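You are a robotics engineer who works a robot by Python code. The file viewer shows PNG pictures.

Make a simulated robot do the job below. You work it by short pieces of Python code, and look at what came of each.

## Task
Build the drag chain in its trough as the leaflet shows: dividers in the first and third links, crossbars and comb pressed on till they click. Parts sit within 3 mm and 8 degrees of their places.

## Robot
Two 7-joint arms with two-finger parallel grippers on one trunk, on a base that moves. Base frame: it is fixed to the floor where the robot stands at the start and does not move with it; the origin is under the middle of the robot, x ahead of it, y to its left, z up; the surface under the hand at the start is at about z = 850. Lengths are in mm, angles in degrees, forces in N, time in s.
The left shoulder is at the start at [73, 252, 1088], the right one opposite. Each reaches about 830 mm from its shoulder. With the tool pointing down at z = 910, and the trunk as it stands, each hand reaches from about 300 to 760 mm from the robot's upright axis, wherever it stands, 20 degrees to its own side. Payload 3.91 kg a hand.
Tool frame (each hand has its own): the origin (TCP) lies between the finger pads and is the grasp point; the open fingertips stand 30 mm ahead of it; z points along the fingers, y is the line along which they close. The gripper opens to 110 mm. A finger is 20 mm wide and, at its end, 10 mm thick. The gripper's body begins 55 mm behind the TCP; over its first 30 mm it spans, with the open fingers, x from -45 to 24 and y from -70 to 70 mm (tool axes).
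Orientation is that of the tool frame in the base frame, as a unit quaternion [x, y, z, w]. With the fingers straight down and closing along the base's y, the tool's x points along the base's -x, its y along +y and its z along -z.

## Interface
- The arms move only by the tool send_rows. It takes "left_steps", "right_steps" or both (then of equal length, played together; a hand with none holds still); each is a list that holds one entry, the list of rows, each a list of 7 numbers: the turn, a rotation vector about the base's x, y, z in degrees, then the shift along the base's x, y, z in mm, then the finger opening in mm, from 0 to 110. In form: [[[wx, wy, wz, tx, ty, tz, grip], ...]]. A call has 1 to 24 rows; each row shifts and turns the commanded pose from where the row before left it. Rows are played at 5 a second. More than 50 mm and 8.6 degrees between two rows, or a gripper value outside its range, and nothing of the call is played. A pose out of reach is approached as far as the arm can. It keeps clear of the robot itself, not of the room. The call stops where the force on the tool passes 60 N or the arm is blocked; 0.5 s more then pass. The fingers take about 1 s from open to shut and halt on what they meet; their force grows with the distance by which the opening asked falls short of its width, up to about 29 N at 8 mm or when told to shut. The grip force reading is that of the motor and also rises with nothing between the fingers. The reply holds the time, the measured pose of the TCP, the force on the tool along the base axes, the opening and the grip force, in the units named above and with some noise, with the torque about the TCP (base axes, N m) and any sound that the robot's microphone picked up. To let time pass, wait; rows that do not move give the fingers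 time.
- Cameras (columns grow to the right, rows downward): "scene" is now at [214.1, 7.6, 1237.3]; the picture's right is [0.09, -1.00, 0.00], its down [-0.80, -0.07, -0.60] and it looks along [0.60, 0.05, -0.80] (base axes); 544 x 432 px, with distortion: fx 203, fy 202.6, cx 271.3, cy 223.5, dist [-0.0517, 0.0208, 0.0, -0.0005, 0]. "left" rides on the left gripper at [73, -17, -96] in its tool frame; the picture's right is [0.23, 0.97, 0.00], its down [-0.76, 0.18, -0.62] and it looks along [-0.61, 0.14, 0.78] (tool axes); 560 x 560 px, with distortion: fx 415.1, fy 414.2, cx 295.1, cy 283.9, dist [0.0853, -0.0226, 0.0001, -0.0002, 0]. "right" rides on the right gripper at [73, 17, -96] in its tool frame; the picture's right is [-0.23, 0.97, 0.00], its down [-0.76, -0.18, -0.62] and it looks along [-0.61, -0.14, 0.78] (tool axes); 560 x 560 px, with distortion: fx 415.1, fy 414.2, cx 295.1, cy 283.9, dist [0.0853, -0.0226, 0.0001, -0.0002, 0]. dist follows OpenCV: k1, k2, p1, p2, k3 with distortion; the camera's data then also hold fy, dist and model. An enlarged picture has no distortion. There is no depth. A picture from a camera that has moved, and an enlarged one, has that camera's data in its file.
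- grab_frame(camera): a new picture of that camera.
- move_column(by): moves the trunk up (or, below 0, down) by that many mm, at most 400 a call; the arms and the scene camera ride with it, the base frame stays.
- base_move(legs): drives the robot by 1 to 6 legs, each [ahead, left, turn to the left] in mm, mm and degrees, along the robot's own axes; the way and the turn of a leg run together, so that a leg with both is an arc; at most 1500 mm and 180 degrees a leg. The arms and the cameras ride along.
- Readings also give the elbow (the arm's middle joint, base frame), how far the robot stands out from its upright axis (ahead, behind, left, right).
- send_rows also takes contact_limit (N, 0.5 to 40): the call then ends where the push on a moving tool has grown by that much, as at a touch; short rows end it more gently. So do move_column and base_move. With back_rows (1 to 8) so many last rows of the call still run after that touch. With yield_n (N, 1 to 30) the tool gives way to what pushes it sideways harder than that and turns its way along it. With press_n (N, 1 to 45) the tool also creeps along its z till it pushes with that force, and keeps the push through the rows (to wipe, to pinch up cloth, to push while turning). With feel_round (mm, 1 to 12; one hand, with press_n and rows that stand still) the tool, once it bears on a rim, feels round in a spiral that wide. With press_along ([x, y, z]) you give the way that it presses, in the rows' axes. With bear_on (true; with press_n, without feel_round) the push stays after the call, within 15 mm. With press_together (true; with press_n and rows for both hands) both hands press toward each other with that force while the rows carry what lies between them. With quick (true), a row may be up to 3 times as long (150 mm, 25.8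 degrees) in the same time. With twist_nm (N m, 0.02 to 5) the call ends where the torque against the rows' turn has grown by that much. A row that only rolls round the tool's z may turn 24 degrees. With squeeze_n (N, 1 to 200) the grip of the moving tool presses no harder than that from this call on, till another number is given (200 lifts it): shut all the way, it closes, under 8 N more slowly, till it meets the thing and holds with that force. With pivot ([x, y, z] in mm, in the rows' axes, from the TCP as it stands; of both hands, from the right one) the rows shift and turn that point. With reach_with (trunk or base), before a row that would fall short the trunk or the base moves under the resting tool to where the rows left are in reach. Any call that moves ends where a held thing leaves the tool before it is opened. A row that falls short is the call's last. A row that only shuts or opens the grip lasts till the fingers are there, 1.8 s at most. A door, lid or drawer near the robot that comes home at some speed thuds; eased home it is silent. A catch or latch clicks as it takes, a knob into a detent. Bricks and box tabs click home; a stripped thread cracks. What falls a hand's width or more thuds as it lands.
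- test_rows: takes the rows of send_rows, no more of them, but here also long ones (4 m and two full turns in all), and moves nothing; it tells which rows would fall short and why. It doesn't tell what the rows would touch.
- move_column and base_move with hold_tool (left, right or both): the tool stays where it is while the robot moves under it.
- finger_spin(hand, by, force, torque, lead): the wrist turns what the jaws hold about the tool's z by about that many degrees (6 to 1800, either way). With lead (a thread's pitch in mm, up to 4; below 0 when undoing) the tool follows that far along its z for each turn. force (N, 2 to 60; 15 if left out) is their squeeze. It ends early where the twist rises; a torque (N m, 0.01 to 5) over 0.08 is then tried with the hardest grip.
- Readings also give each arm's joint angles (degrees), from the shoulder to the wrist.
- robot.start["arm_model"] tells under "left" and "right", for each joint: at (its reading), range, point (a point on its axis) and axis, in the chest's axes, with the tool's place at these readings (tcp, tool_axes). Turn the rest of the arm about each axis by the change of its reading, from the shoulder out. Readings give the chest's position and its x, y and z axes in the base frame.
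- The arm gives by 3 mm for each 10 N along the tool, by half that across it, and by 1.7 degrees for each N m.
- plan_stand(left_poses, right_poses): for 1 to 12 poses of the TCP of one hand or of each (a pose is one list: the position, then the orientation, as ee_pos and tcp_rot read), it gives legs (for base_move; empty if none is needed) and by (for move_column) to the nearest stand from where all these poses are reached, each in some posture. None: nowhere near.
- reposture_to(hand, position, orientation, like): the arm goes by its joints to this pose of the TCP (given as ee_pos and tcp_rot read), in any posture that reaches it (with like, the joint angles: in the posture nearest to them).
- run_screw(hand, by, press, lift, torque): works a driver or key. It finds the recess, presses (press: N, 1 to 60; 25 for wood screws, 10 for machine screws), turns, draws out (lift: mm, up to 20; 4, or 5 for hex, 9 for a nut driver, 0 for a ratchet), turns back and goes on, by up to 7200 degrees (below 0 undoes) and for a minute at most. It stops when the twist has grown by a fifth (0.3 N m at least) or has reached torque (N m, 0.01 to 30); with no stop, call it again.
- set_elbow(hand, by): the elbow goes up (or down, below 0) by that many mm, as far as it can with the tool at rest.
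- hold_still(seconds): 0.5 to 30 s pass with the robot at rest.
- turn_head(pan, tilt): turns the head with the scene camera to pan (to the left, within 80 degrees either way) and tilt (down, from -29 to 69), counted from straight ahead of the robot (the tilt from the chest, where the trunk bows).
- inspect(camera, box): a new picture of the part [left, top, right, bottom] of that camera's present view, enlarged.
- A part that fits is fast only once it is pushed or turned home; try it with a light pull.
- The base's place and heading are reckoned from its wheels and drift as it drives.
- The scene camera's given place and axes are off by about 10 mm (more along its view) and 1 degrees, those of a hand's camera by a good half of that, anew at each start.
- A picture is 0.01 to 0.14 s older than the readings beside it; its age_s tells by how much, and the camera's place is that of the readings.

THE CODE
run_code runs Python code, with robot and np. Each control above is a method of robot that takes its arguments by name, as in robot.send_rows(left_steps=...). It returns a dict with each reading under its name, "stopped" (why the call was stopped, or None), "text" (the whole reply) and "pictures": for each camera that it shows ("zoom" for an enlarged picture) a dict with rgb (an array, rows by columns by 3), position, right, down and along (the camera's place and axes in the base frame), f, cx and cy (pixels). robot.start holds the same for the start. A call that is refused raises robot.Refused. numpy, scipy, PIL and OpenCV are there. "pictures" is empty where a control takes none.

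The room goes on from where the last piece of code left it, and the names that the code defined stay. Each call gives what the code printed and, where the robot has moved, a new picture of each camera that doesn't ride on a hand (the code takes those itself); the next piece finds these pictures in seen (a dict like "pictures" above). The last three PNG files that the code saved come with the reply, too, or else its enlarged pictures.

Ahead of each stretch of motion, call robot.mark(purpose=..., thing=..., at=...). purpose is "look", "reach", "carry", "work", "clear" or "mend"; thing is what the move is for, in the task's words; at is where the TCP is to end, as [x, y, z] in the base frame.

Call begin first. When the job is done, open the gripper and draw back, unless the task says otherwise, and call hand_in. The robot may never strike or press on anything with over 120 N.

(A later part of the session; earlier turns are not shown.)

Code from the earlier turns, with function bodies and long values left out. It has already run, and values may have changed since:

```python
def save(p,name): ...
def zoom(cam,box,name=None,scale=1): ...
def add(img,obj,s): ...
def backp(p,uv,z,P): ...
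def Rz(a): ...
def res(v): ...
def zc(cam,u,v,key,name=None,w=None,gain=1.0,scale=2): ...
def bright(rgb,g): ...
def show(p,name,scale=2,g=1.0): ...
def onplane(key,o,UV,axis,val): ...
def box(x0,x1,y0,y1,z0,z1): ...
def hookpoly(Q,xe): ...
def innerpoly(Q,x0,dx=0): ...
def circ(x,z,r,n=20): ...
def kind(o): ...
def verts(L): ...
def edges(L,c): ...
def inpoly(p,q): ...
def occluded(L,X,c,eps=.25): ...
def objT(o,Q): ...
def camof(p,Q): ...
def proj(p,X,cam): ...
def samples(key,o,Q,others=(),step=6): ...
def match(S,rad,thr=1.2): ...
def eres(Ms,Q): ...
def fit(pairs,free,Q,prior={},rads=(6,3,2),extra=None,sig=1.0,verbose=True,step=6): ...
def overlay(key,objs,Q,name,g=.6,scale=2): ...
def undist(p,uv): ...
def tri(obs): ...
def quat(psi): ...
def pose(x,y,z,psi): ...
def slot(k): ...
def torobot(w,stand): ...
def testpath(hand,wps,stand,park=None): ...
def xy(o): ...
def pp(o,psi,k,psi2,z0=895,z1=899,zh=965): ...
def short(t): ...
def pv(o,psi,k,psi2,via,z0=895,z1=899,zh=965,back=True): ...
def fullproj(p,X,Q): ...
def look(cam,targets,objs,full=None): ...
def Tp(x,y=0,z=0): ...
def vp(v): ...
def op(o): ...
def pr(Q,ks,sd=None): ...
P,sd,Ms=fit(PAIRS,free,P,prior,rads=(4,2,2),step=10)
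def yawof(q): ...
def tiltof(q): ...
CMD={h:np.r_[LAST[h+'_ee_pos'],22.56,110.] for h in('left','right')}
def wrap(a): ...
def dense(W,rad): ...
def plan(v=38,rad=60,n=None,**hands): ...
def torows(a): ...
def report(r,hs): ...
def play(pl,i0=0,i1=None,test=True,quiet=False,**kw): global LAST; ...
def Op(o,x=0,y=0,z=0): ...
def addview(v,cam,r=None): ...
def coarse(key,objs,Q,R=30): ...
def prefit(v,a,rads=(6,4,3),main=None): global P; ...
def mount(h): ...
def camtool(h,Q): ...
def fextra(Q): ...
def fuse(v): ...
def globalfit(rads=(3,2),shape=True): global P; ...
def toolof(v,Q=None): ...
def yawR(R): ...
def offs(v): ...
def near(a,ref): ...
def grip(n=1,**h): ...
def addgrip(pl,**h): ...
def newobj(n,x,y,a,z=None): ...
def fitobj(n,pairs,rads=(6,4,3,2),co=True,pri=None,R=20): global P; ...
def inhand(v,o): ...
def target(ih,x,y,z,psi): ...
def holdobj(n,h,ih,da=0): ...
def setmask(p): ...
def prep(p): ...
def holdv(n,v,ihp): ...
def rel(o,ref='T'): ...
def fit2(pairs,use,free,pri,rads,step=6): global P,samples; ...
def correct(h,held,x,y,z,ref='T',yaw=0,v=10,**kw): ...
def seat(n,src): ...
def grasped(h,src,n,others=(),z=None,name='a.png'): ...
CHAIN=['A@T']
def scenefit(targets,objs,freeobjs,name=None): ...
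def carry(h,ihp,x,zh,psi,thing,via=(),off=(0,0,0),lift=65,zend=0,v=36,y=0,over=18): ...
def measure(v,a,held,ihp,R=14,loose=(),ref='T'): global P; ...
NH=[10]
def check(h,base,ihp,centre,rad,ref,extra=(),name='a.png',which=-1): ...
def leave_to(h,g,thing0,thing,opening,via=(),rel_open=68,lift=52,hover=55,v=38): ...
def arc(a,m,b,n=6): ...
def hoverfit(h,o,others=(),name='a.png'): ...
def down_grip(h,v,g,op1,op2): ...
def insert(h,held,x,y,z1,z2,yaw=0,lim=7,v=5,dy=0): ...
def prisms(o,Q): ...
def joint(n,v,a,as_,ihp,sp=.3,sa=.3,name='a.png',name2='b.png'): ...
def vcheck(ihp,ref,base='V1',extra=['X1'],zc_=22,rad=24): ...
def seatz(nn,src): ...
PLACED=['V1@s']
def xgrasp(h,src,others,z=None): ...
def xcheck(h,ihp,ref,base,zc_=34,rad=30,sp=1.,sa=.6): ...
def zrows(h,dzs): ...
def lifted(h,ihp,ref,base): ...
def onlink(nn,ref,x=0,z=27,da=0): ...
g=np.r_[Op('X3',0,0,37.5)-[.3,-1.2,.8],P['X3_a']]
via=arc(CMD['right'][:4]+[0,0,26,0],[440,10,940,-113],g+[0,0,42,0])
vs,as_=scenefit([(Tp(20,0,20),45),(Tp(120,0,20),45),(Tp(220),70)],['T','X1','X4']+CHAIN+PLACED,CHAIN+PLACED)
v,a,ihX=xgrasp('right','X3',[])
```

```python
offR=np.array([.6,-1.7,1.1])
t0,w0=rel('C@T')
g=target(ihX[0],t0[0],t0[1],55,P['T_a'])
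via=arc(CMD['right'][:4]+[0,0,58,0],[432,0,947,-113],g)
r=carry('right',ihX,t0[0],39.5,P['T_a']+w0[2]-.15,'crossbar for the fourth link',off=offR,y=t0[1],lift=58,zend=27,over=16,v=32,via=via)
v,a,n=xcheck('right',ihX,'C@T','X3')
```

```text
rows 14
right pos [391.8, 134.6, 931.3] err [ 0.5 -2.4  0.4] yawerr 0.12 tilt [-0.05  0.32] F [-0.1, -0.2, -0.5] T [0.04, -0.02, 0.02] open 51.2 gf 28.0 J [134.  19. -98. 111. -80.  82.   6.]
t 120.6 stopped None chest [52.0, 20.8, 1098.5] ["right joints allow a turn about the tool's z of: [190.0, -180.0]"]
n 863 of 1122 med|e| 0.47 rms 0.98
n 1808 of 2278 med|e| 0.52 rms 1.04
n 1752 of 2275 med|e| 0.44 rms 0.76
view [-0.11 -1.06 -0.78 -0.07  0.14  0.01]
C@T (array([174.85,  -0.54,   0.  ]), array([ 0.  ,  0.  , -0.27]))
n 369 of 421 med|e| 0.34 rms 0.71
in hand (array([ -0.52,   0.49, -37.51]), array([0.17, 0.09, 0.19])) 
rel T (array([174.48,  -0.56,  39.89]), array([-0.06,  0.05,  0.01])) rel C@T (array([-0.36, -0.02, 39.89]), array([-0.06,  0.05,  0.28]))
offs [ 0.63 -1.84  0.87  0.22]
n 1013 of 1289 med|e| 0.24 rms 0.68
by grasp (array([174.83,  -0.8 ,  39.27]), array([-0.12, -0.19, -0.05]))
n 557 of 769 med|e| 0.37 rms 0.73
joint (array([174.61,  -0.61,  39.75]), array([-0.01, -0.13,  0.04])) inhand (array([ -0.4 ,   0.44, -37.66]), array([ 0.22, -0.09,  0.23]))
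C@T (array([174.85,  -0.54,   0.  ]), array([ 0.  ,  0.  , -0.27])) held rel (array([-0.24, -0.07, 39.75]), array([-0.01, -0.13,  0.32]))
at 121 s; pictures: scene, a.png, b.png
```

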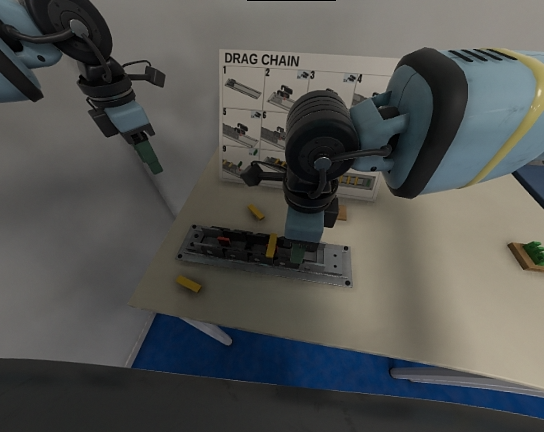

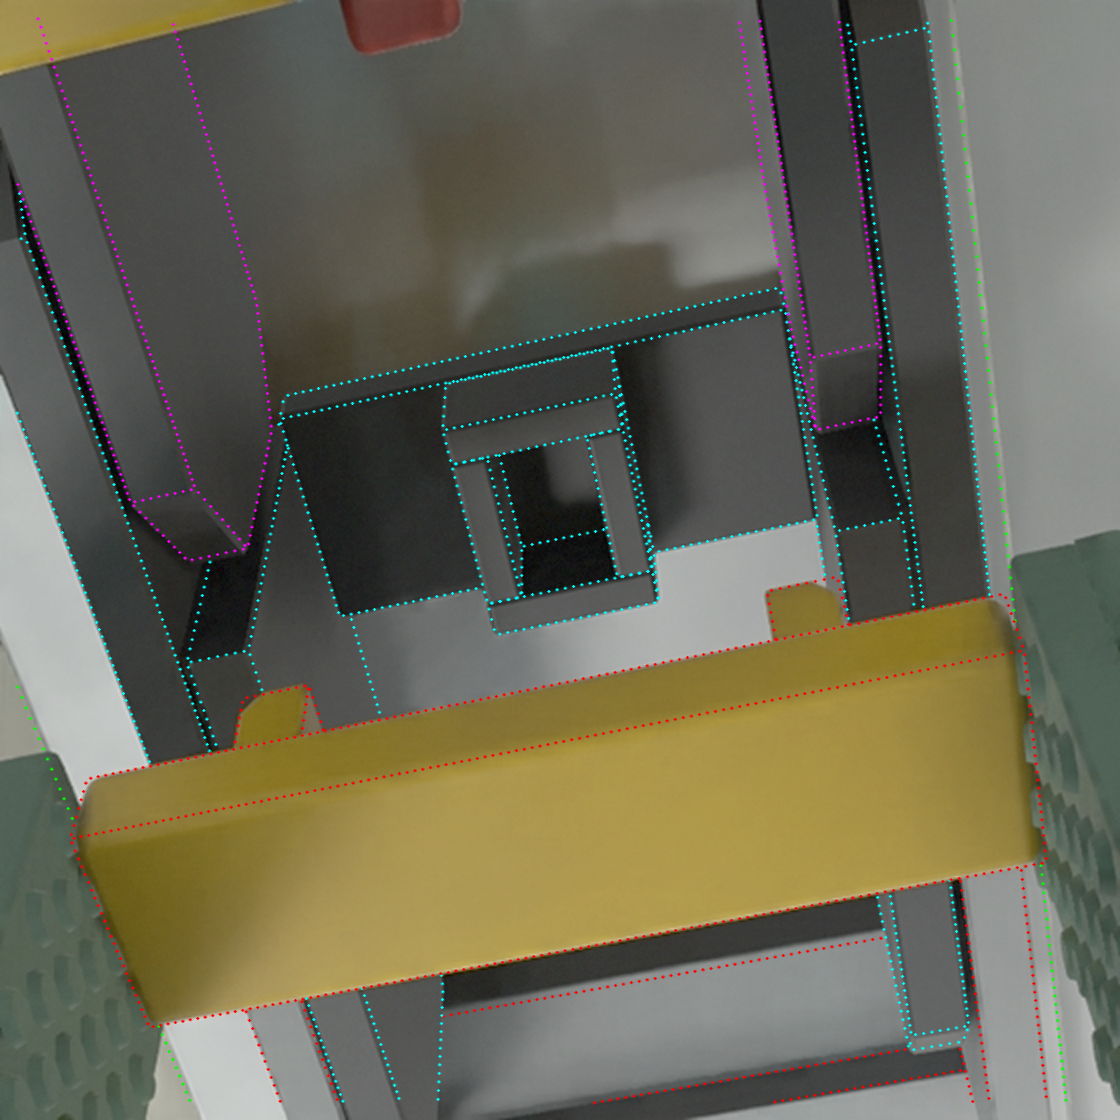

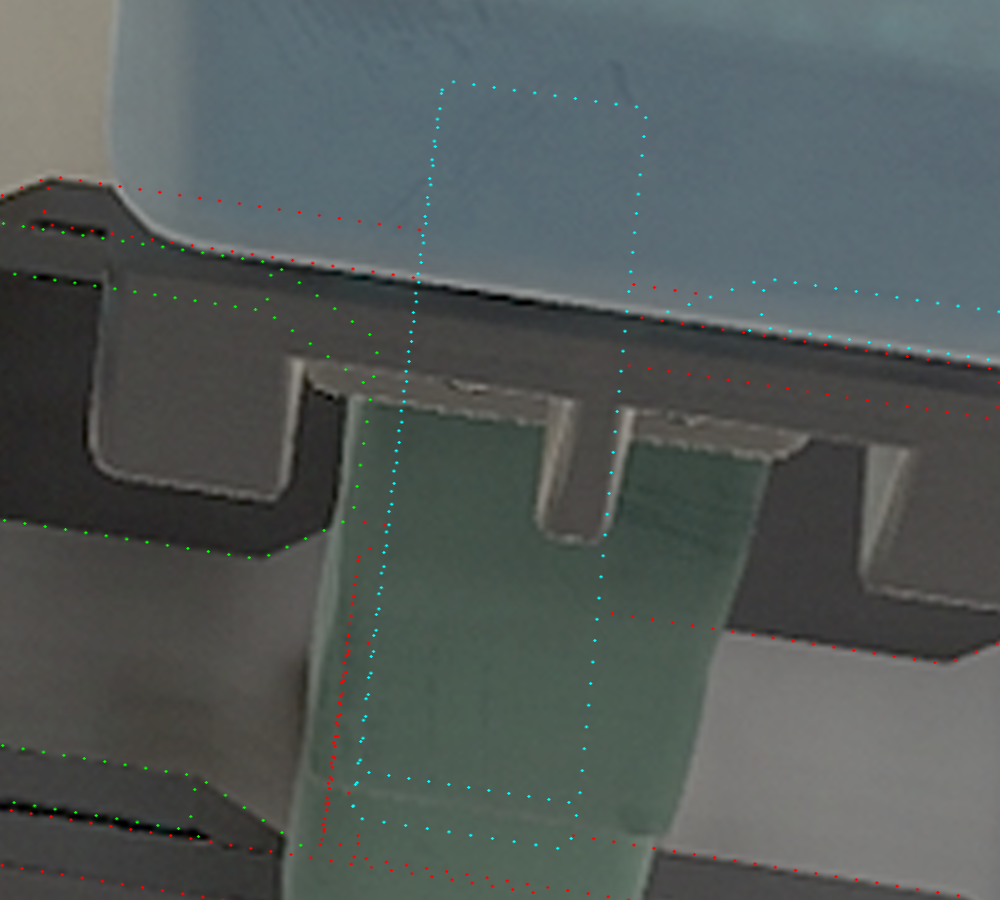

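```python
holdv(n,v,ihX); t0,w0=rel('C@T')
robot.mark(purpose='work',thing='crossbar on the fourth link',at=[float(x) for x in target(ihX[0],t0[0],t0[1],27,P['T_a'])[:3]])
r=insert('right',n,t0[0],t0[1],36,23.5,yaw=w0[2],lim=14,v=3)
v,a,n=xcheck('right',ihX,'C@T','X3')
```

```text
corr [ 0.25  0.06 -3.27] -0.22
right pos [392.7, 134.6, 918.9] err [ 1.2 -2.5  3.8] yawerr 0.34 tilt [-0.02  0.16] F [-0.1, -2.2, 9.9] T [-0.06, 0.0, 0.03] open 51.2 gf 28.6 J [132.  19. -99. 112. -81.  81.   7.]
t 122.2 stopped None chest [51.5, 21.1, 1099.8] ["right joints allow a turn about the tool's z of: [190.0, -180.0]", 'heard: snap']
n 881 of 1215 med|e| 0.5 rms 0.95
n 1967 of 2510 med|e| 0.72 rms 1.22
n 1887 of 2508 med|e| 0.43 rms 0.89
view [-0.14 -0.43 -0.35 -0.11 -0.06  0.07]
C@T (array([174.81,  -0.33,   0.  ]), array([ 0.  ,  0.  , -0.34]))
n 353 of 404 med|e| 0.51 rms 0.75
in hand (array([ -0.36,   0.36, -37.69]), array([-0.51, -0.43, -0.18])) 
rel T (array([174.61,  -0.2 ,  27.66]), array([-0.66, -0.51, -0.52])) rel C@T (array([-0.2 ,  0.13, 27.66]), array([-0.65, -0.51, -0.19]))
offs [ 0.77 -1.71  4.58  0.28]
n 942 of 1273 med|e| 0.24 rms 0.68
by grasp (array([174.8 ,  -0.32,  27.21]), array([-0.03, -0.23, -0.21]))
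n 547 of 751 med|e| 0.5 rms 0.77
joint (array([174.72,  -0.26,  27.52]), array([-0.41, -0.57, -0.35])) inhand (array([ -0.26,   0.31, -37.83]), array([-0.27, -0.49, -0.01]))
C@T (array([174.81,  -0.33,   0.  ]), array([ 0.  ,  0.  , -0.34])) held rel (array([-0.09,  0.08, 27.52]), array([-0.41, -0.57, -0.02]))
at 122 s; pictures: scene, a.png, b.png
```

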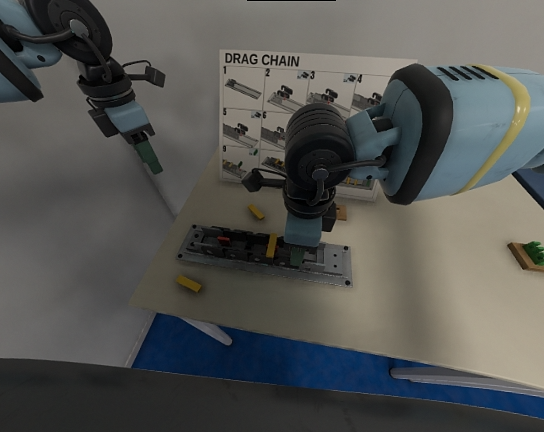

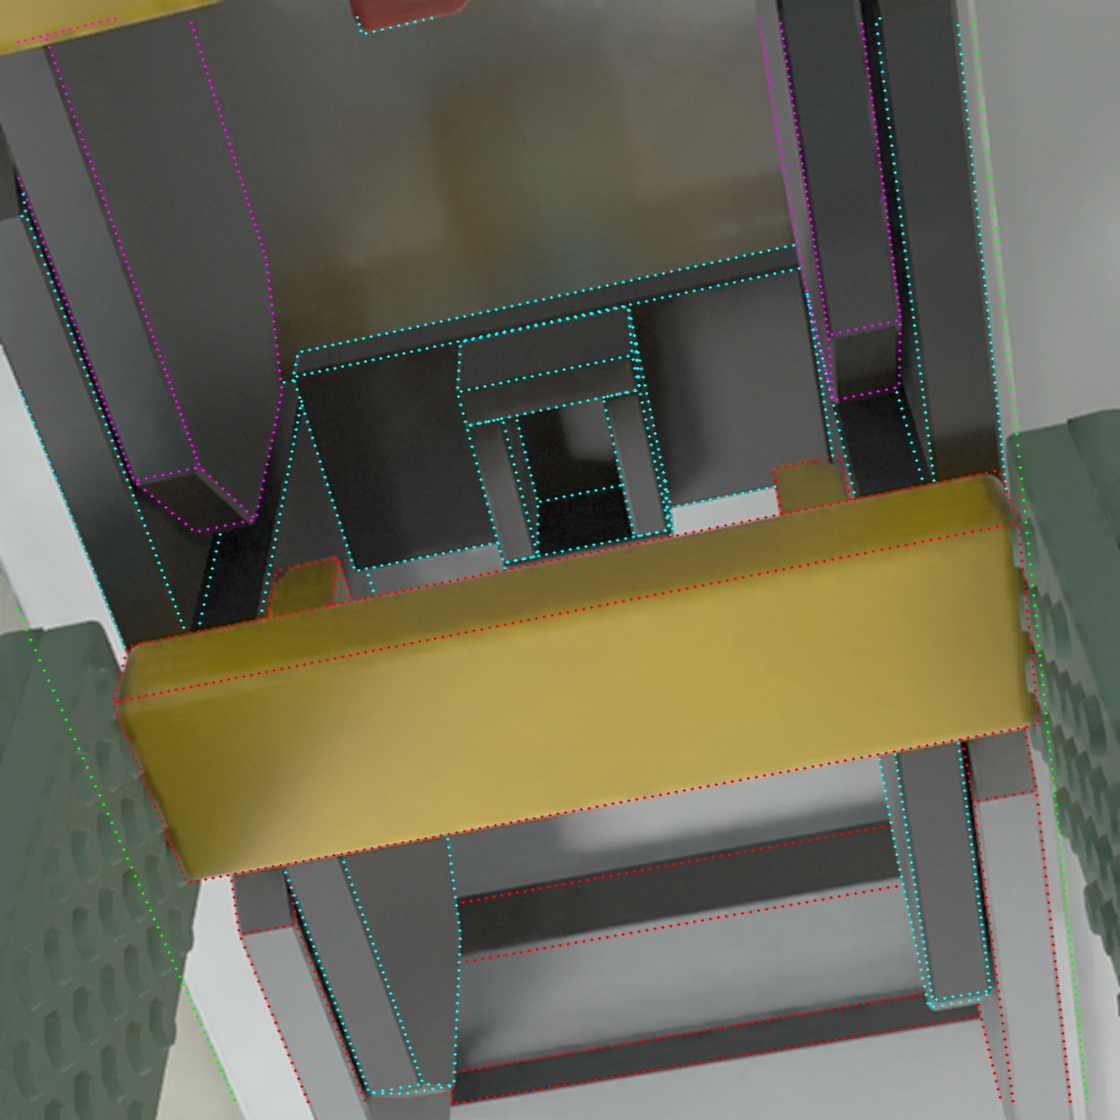

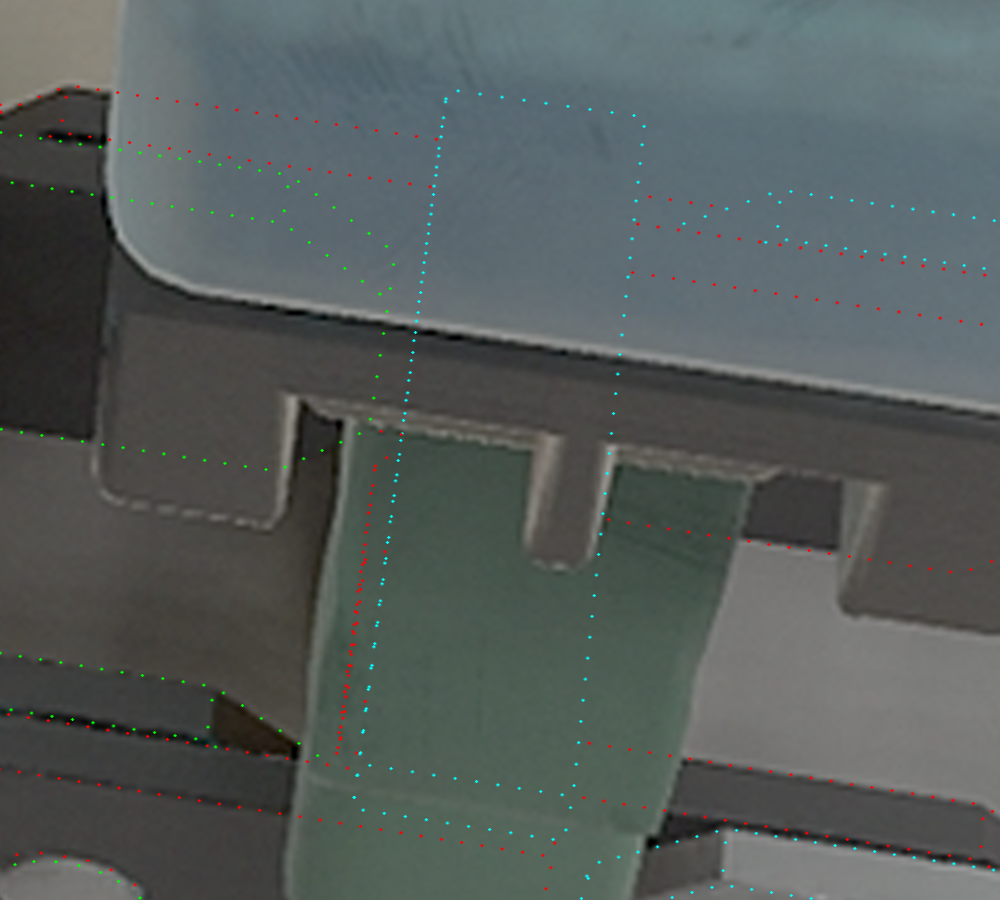

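```python
onlink('X3@s','C@T')
def unload_open(h,thing,dz=3.2,op_=66):
    c=CMD[h].copy(); robot.mark(purpose='clear',thing=thing,at=[float(x) for x in c[:3]+[0,0,28]])
    return play({h:np.array([c,c+[0,0,dz,0,0],np.r_[c[:4]+[0,0,dz,0],op_]])})
r=unload_open('right','crossbar on the fourth link')
gK=np.r_[Op('K',0,0,48)-[.3,-1.4,.5],P['K_a']]; offL=np.array([.3,-.5,1.4])
gX=np.r_[Op('X1',0,0,37.5)-offL,P['X1_a']]
c=CMD['right'].copy()
robot.mark(purpose='reach',thing='crossbar for the second link (left hand) and comb (right hand)',at=[float(x) for x in gX[:3]])
r=play(plan(v=36,rad=20,right=[c+[0,0,28,0,0],np.r_[gK+[0,0,45,0],60]],left=[np.r_[gX+[0,0,42,0],68]]))
v,a=hoverfit('left','X1',['T']+CHAIN+PLACED)
vK,aK=hoverfit('right','K',['KS'],name='b.png')
vs,as_=scenefit([(Tp(20,0,20),45),(Tp(120,0,20),45),(Tp(220),70)],['T','X4']+CHAIN+PLACED,CHAIN+PLACED)
overlay(list(aK)[0],['K','KS'],P,'c.png');
```

```text
right pos [392.4, 135.2, 918.5] err [ 0.9 -1.9  0.2] yawerr 0.09 tilt [-0.02  0.16] F [-0.7, 0.0, 0.9] T [-0.01, 0.01, 0.0] open 66.2 gf 0.0 J [132.  19. -99. 112. -81.  81.   7.]
t 122.9 stopped None chest [52.0, 21.4, 1099.6] ["right joints allow a turn about the tool's z of: [190.0, -180.0]"]
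right pos [613.8, -303.3, 943.2] err [-0.5 -2.3 -0. ] yawerr 0.1 tilt [0.16 0.02] F [0.6, 0.3, -0.4] T [-0.01, 0.01, 0.0] open 60.2 gf 0.0 J [135.  82. -98.  99. -87.  95. -68.]
left pos [458.1, 268.4, 931.9] err [0.7 0.  3.1] yawerr 0.17 tilt [-0. -0.] F [-0.1, -0.3, -0.1] T [0.0, -0.04, 0.0] open 67.5 gf 0.0 J [ 134.   21. -103.   92.  -77.   82.   22.]
t 126.6 stopped None chest [51.3, 21.5, 1098.2] ["left joints allow a turn about the tool's z of: [190.0, -170.0]", "right joints allow a turn about the tool's z of: [240.0, -100.0]"]
n 426 of 1258 med|e| 0.51 rms 1.12
n 702 of 1543 med|e| 0.41 rms 0.98
n 662 of 1542 med|e| 0.32 rms 0.71
view [ 0.28 -0.24  0.33  0.13 -0.08  0.11]
offs [ 0.22 -0.73  2.36  0.02]
n 228 of 250 med|e| 0.5 rms 0.65
n 921 of 1096 med|e| 0.57 rms 0.9
n 908 of 1096 med|e| 0.53 rms 0.89
view [-0.74 -0.27 -1.48 -0.04  0.01  0.04]
offs [-1.4  -1.68  1.34  0.07]
n 3646 of 4344 med|e| 0.26 rms 0.71
n 3730 of 4341 med|e| 0.21 rms 0.57
A@T (array([24.78,  0.32,  0.  ]), array([0., 0., 0.]))
B@T (array([74.85, -0.24,  0.  ]), array([ 0.  ,  0.  , -0.29]))
D@T (array([125.12,  -0.2 ,   0.  ]), array([ 0.  ,  0.  , -0.29]))
C@T (array([174.78,  -0.31,   0.  ]), array([ 0.  ,  0.  , -0.36]))
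E@T (array([224.57,  -0.54,   0.  ]), array([ 0.  ,  0.  , -0.16]))
V1@s (array([24.43,  0.4 , -3.87]), array([0.02, 0.16, 0.09]))
V2@s (array([125.34,   0.02,  -3.88]), array([ 0.12,  0.2 , -0.53]))
X2@s (array([125.03,  -0.17,  27.  ]), array([ 0.03, -0.07, -0.32]))
X3@s (array([174.55,  -0.29,  27.19]), array([ 0.01, -0.1 , -0.3 ]))
at 127 s; pictures: scene, a.png, b.png, c.png
```

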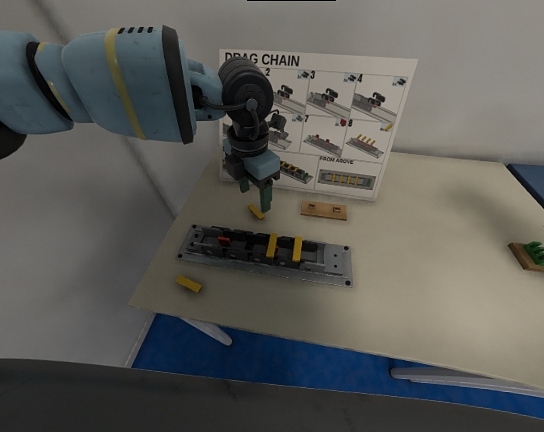

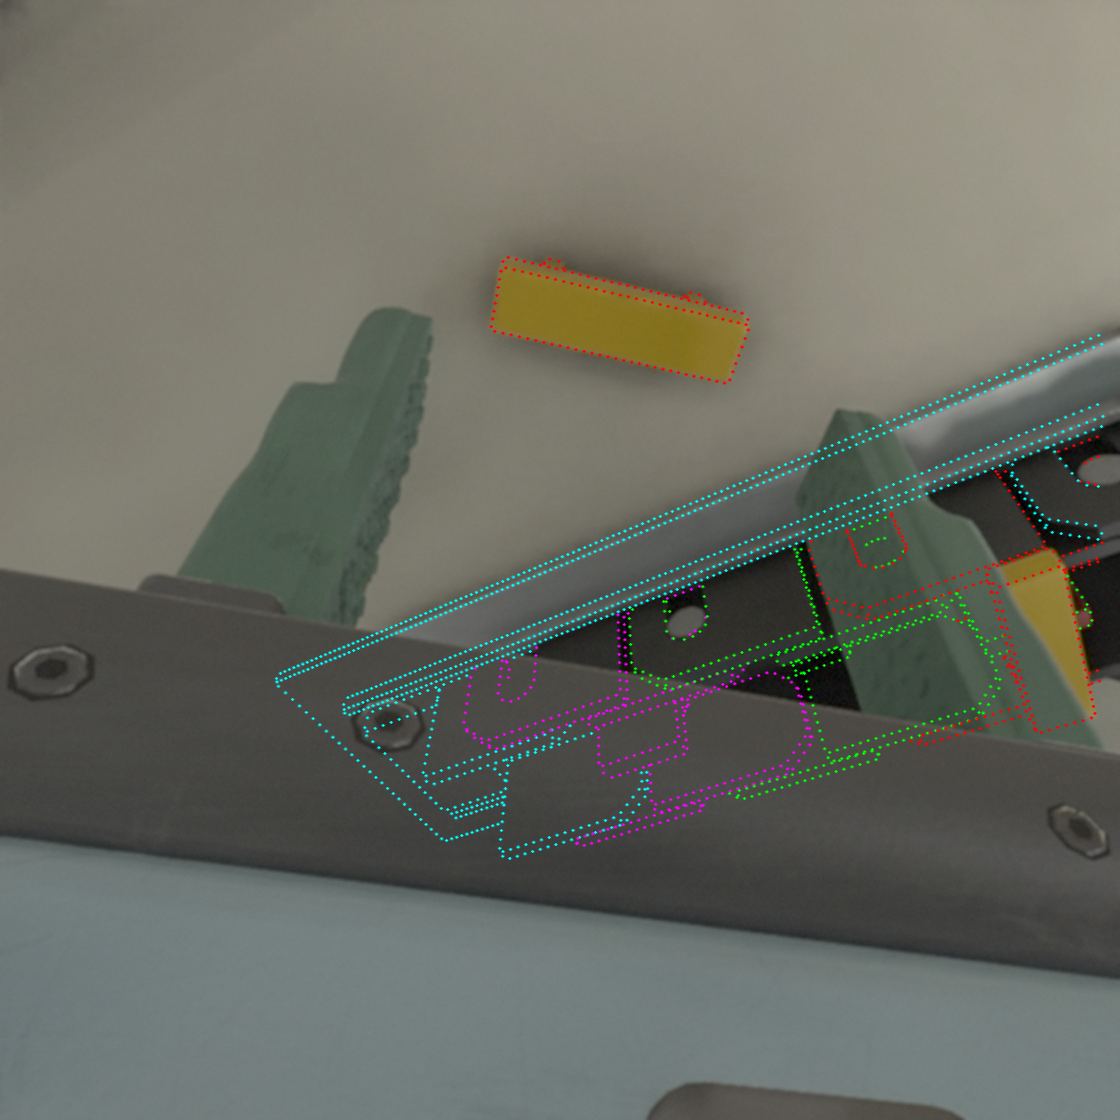

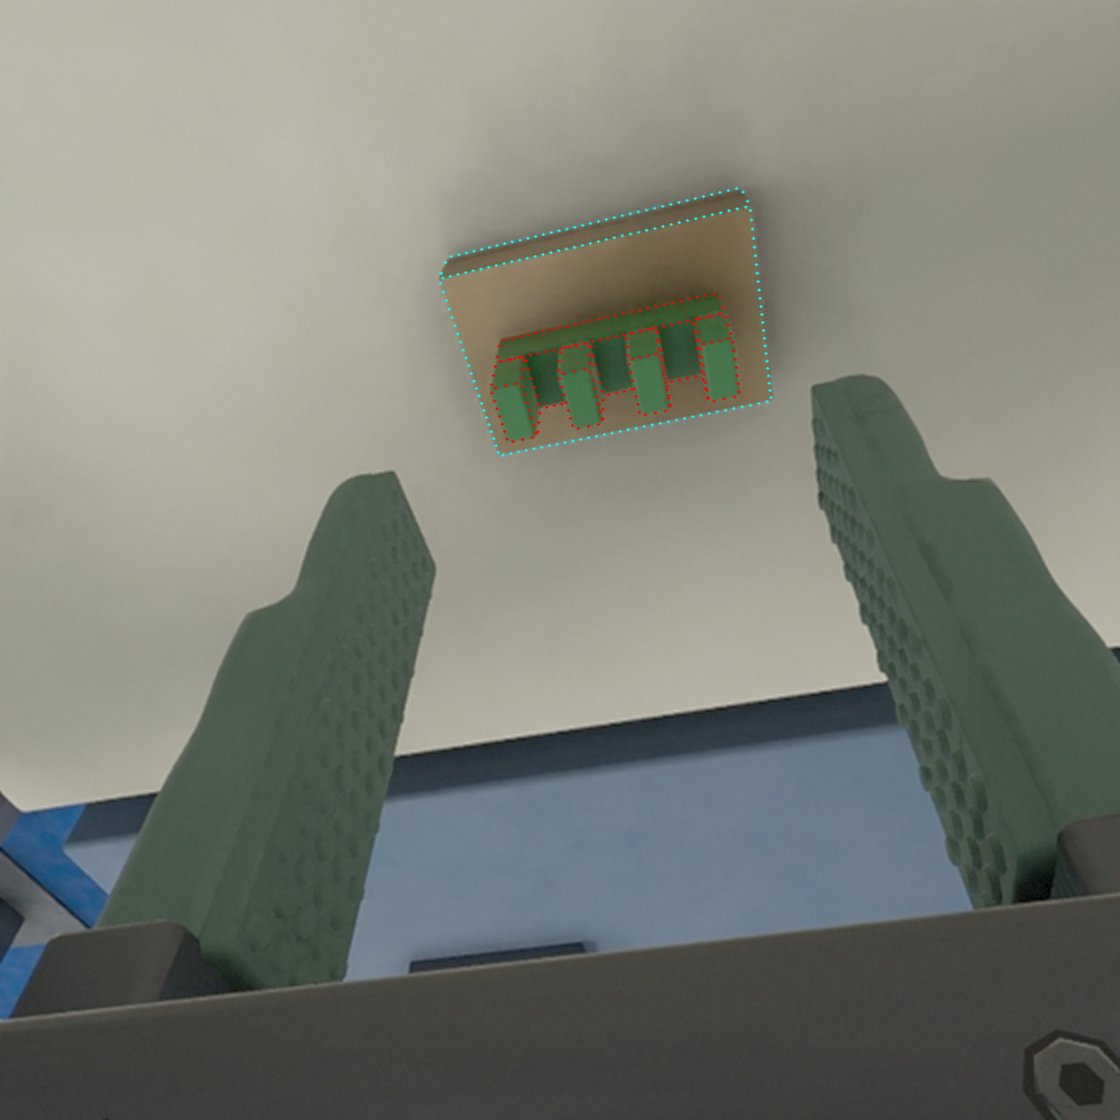

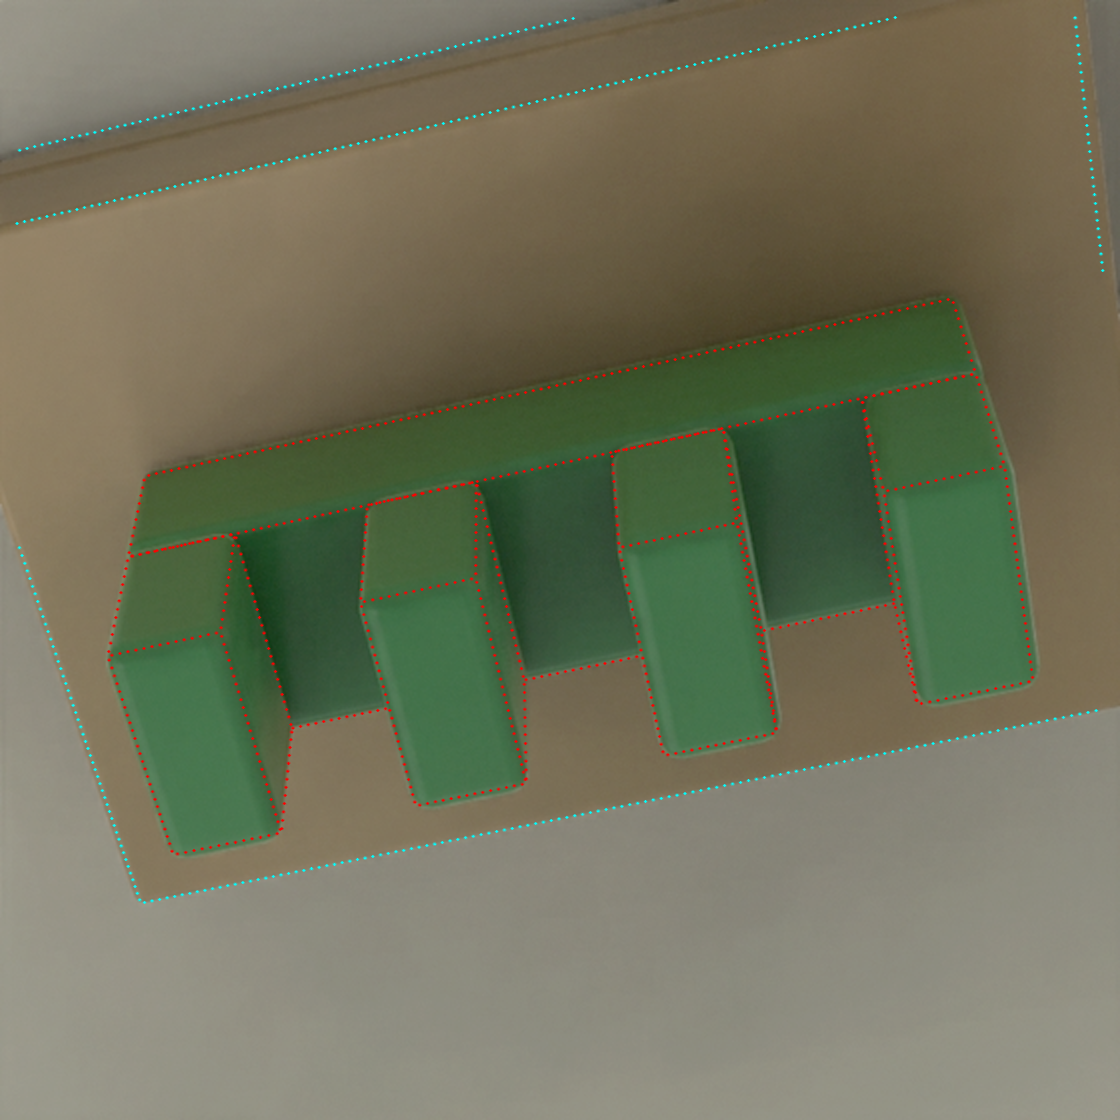

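```python
r=down_grip('left',v,np.r_[Op('X1',0,0,38.5),P['X1_a']],64,44)
v,a,ihX=xgrasp('left','X1',[])
```

```text
left pos [458.3, 269.2, 889.5] err [0.8 0.6 2.6] yawerr 0.19 tilt [0.14 0.09] F [1.3, 0.0, -0.3] T [-0.04, 0.0, 0.03] open 51.7 gf 20.9 J [ 131.   21. -105.   92.  -81.   78.   23.]
t 128.2 stopped None chest [51.3, 21.4, 1098.2] ["left joints allow a turn about the tool's z of: [190.0, -150.0]"]
n 88 of 95 med|e| 0.32 rms 0.67
X1@1_x=457.42(0.28) X1@1_y=269.15(0.11) X1@1_a=157.11(0.27) X1@1_z=850.61(0.50) X1@1_rx=0.00(0.29) X1@1_ry=0.01(0.29)
n 320 of 396 med|e| 0.24 rms 0.55
X1@1_x=457.24(0.09) X1@1_y=269.04(0.04) X1@1_a=156.84(0.13) X1@1_z=850.67(0.13) X1@1_rx=-0.19(0.23) X1@1_ry=-0.41(0.22)
offs [0.42 0.27 2.85 0.19] inhand (array([  0.6 ,   0.11, -39.04]), array([-0.16, -0.31,  0.02]))
at 128 s; pictures: scene, a.png, b.png
```

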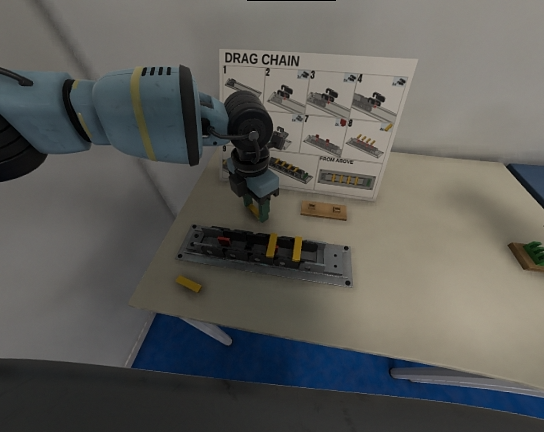

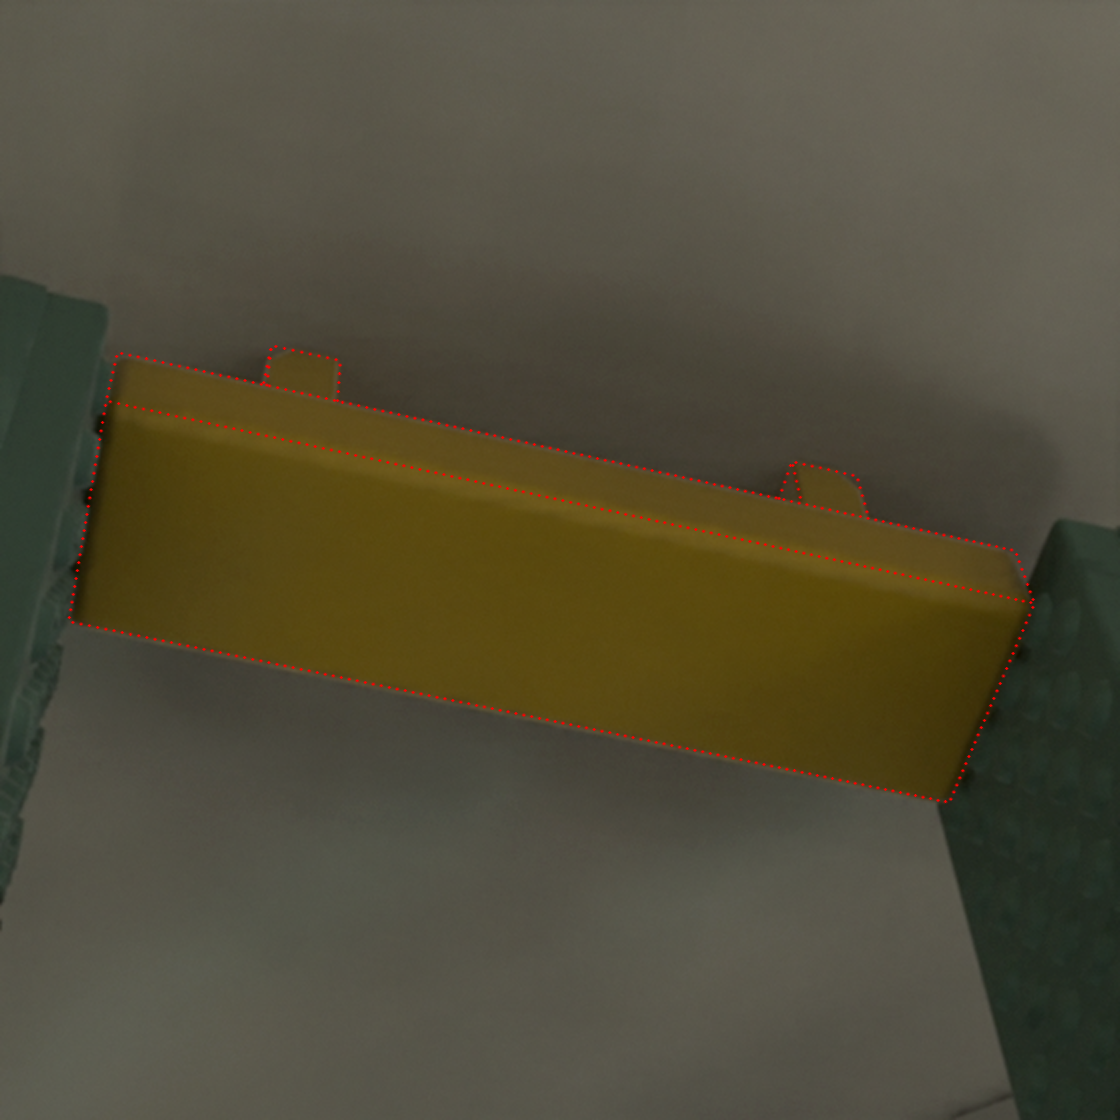

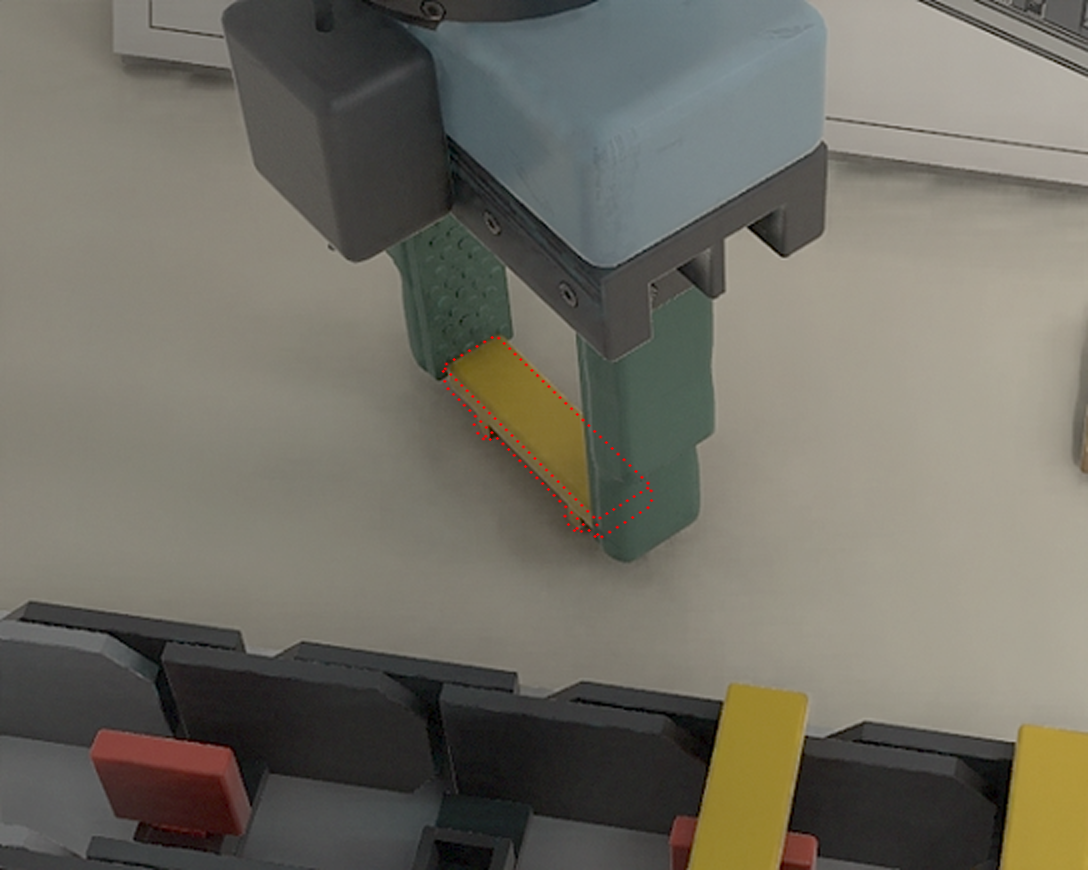

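```python
offL=np.array([.8,-.2,2.3])
t0,w0=rel('B@T')
r=carry('left',ihX,t0[0],39.5,P['T_a']+180+w0[2]-.15,'crossbar for the second link',off=offL,y=t0[1],lift=58,zend=27,over=16,v=30)
v,a,n=xcheck('left',ihX,'B@T','X1'); print(P[n+'_a']-180-P['T_a'])
```

```text
rows 10
left pos [362.7, 229.6, 933.6] err [ 0.8 -0.9  3. ] yawerr 0.16 tilt [-0.09  0.07] F [0.0, 0.3, 0.0] T [0.0, 0.02, -0.01] open 51.2 gf 28.9 J [ 135.   27. -100.  115.  -79.   82.   -9.]
t 130.6 stopped None chest [51.4, 21.4, 1098.3] ["left joints allow a turn about the tool's z of: [160.0, -200.0]"]
n 844 of 1627 med|e| 0.29 rms 0.86
n 1821 of 3111 med|e| 0.46 rms 0.93
n 1745 of 3103 med|e| 0.39 rms 0.76
view [-0.47 -1.04  1.27 -0.1  -0.04  0.15]
B@T (array([74.92, -0.36,  0.  ]), array([ 0.  ,  0.  , -0.36]))
n 351 of 408 med|e| 0.19 rms 0.6
in hand (array([ -0.3 ,  -0.35, -37.15]), array([-0.79,  0.16, -0.31])) 
rel T (array([75.47, -0.27, 40.87]), array([ -0.23,  -0.85, 179.27])) rel B@T (array([ 0.54,  0.09, 40.87]), array([ -0.23,  -0.85, 179.63]))
offs [ 0.41 -0.04  1.79  0.01]
n 1139 of 1418 med|e| 0.32 rms 0.67
by grasp (array([74.56, -0.73, 38.99]), array([  0.52,   0.13, 179.59]))
n 592 of 811 med|e| 0.25 rms 0.69
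joint (array([75.4 , -0.35, 40.77]), array([ -0.12,  -1.01, 179.22])) inhand (array([ -0.23,  -0.27, -37.26]), array([-0.89,  0.1 , -0.35]))
B@T (array([74.92, -0.36,  0.  ]), array([ 0.  ,  0.  , -0.36])) held rel (array([ 0.48,  0.01, 40.77]), array([ -0.12,  -1.01, 179.58]))
-0.7800274783252661
at 131 s; pictures: scene, a.png, b.png
```

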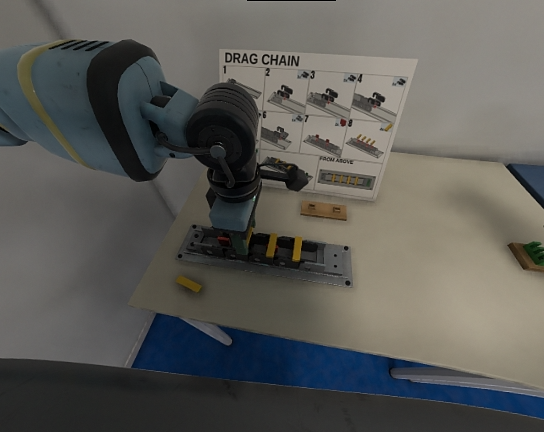

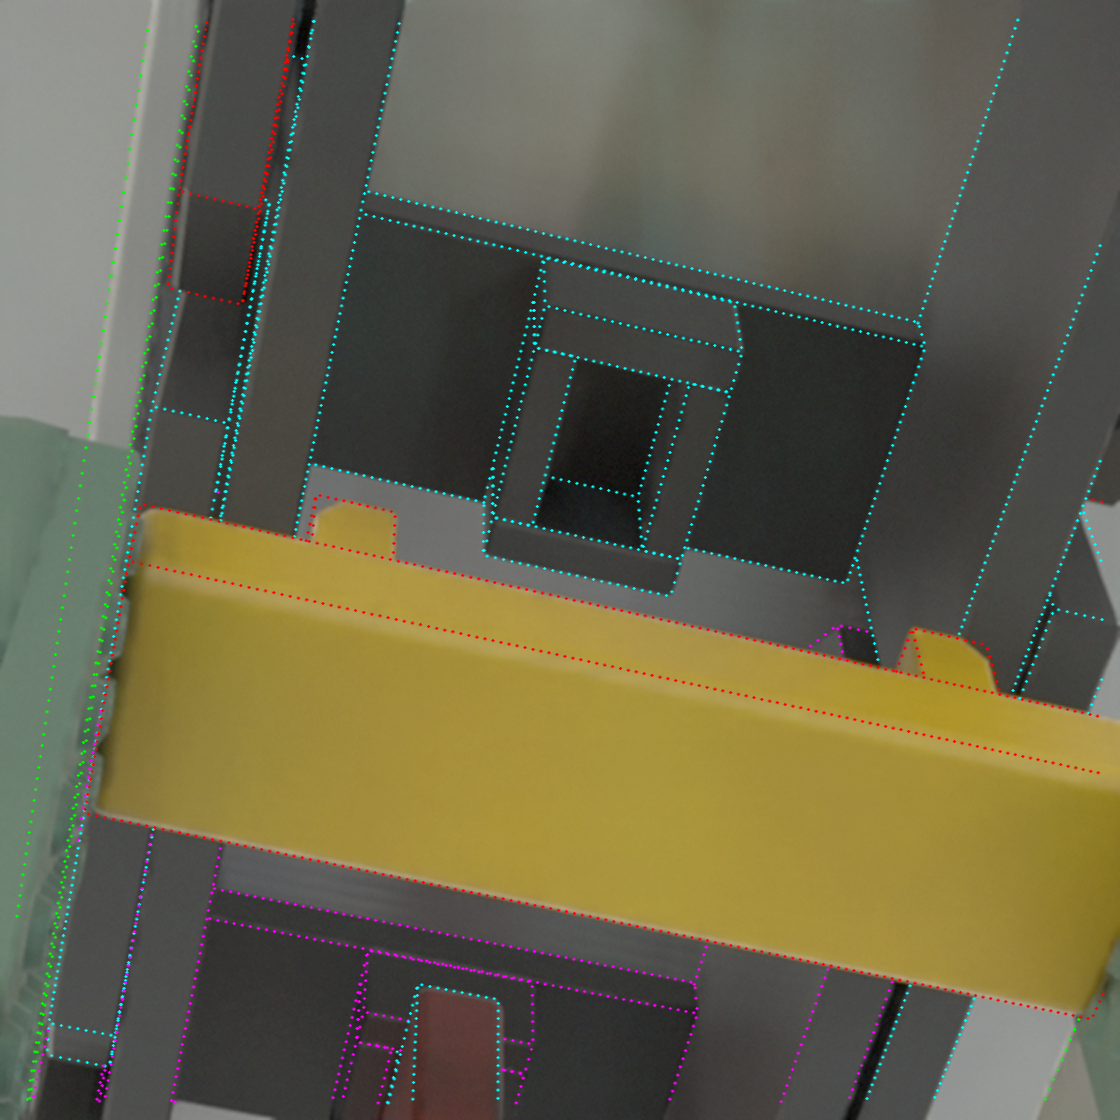

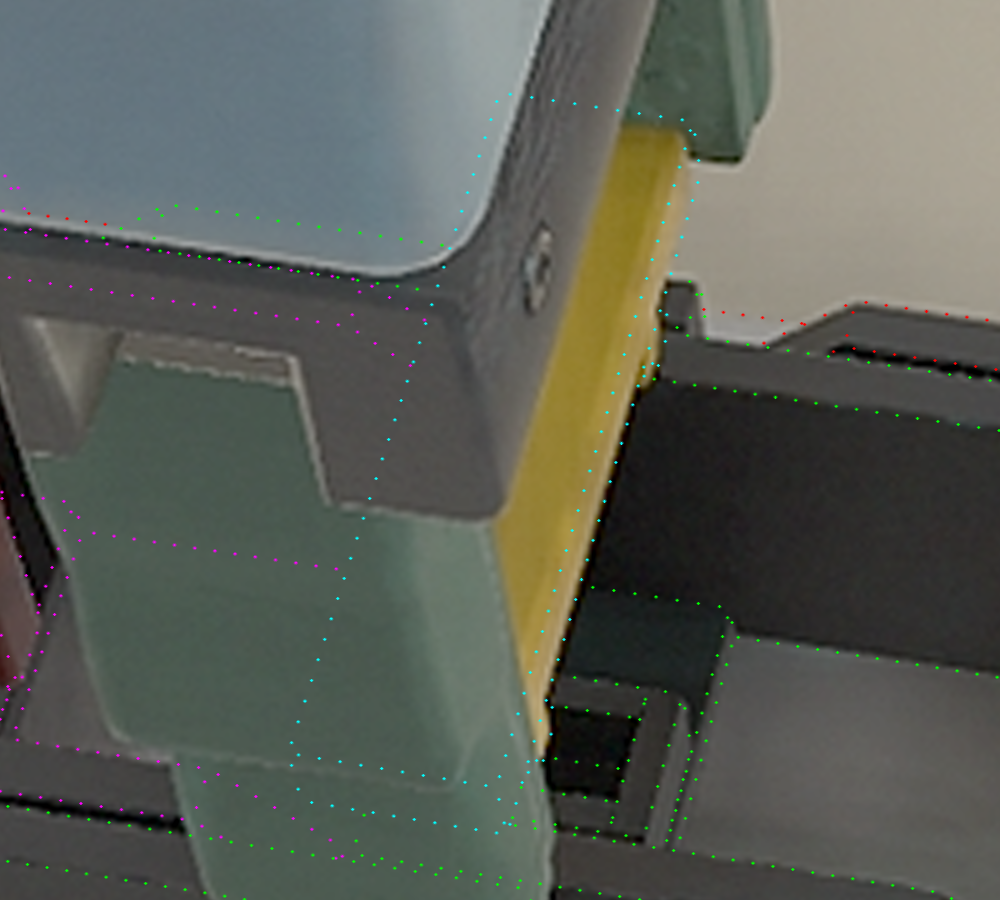

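```python
ihX=(np.array([.35,0,-38.5]),np.array([-.16,0,0])); holdv(n,v,ihX); t0,w0=rel('B@T')
robot.mark(purpose='work',thing='crossbar on the second link',at=[float(x) for x in target(ihX[0],t0[0],t0[1],27,P['T_a']+180)[:3]])
r=insert('left',n,t0[0],t0[1],36,23.5,yaw=w0[2],lim=14,v=3)
v,a,n=xcheck('left',ihX,'B@T','X1')
```

```text
corr [ 0.28 -0.03 -3.53] 0.07
left pos [363.5, 230.7, 920.8] err [1.4 0.2 6.2] yawerr 0.1 tilt [-0. -0.] F [-1.7, 1.0, 7.1] T [0.06, 0.09, 0.0] open 51.2 gf 28.7 J [ 134.   26. -101.  115.  -81.   81.   -9.]
t 132.4 stopped None chest [50.9, 21.4, 1098.4] ["left joints allow a turn about the tool's z of: [160.0, -200.0]", 'heard: snap']
n 908 of 1831 med|e| 0.43 rms 1.0
n 1534 of 3164 med|e| 0.52 rms 1.09
n 1646 of 3312 med|e| 0.39 rms 0.77
view [-0.5  -0.98 -0.13 -0.25  0.06  0.36]
B@T (array([75.28, -0.01,  0.  ]), array([ 0.  ,  0.  , -0.01]))
n 344 of 400 med|e| 0.22 rms 0.55
in hand (array([ -0.37,  -0.43, -37.01]), array([-0.26,  0.02, -0.04])) 
rel T (array([75.99,  0.6 , 28.59]), array([  0.28,   0.08, 179.49])) rel B@T (array([ 0.7 ,  0.61, 28.59]), array([  0.28,   0.08, 179.51]))
offs [ 1.1  -0.3   5.39 -0.09]
n 1096 of 1410 med|e| 0.37 rms 0.69
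by grasp (array([75.26,  0.17, 27.11]), array([  0.32,   0.25, 179.53]))
n 571 of 748 med|e| 0.3 rms 0.63
joint (array([75.9 ,  0.53, 28.45]), array([  0.39,  -0.46, 179.32])) inhand (array([ -0.28,  -0.36, -37.15]), array([-0.61, -0.04, -0.22]))
B@T (array([75.28, -0.01,  0.  ]), array([ 0.  ,  0.  , -0.01])) held rel (array([ 0.62,  0.54, 28.45]), array([  0.39,  -0.46, 179.33]))
at 132 s; pictures: scene, a.png, b.png
```

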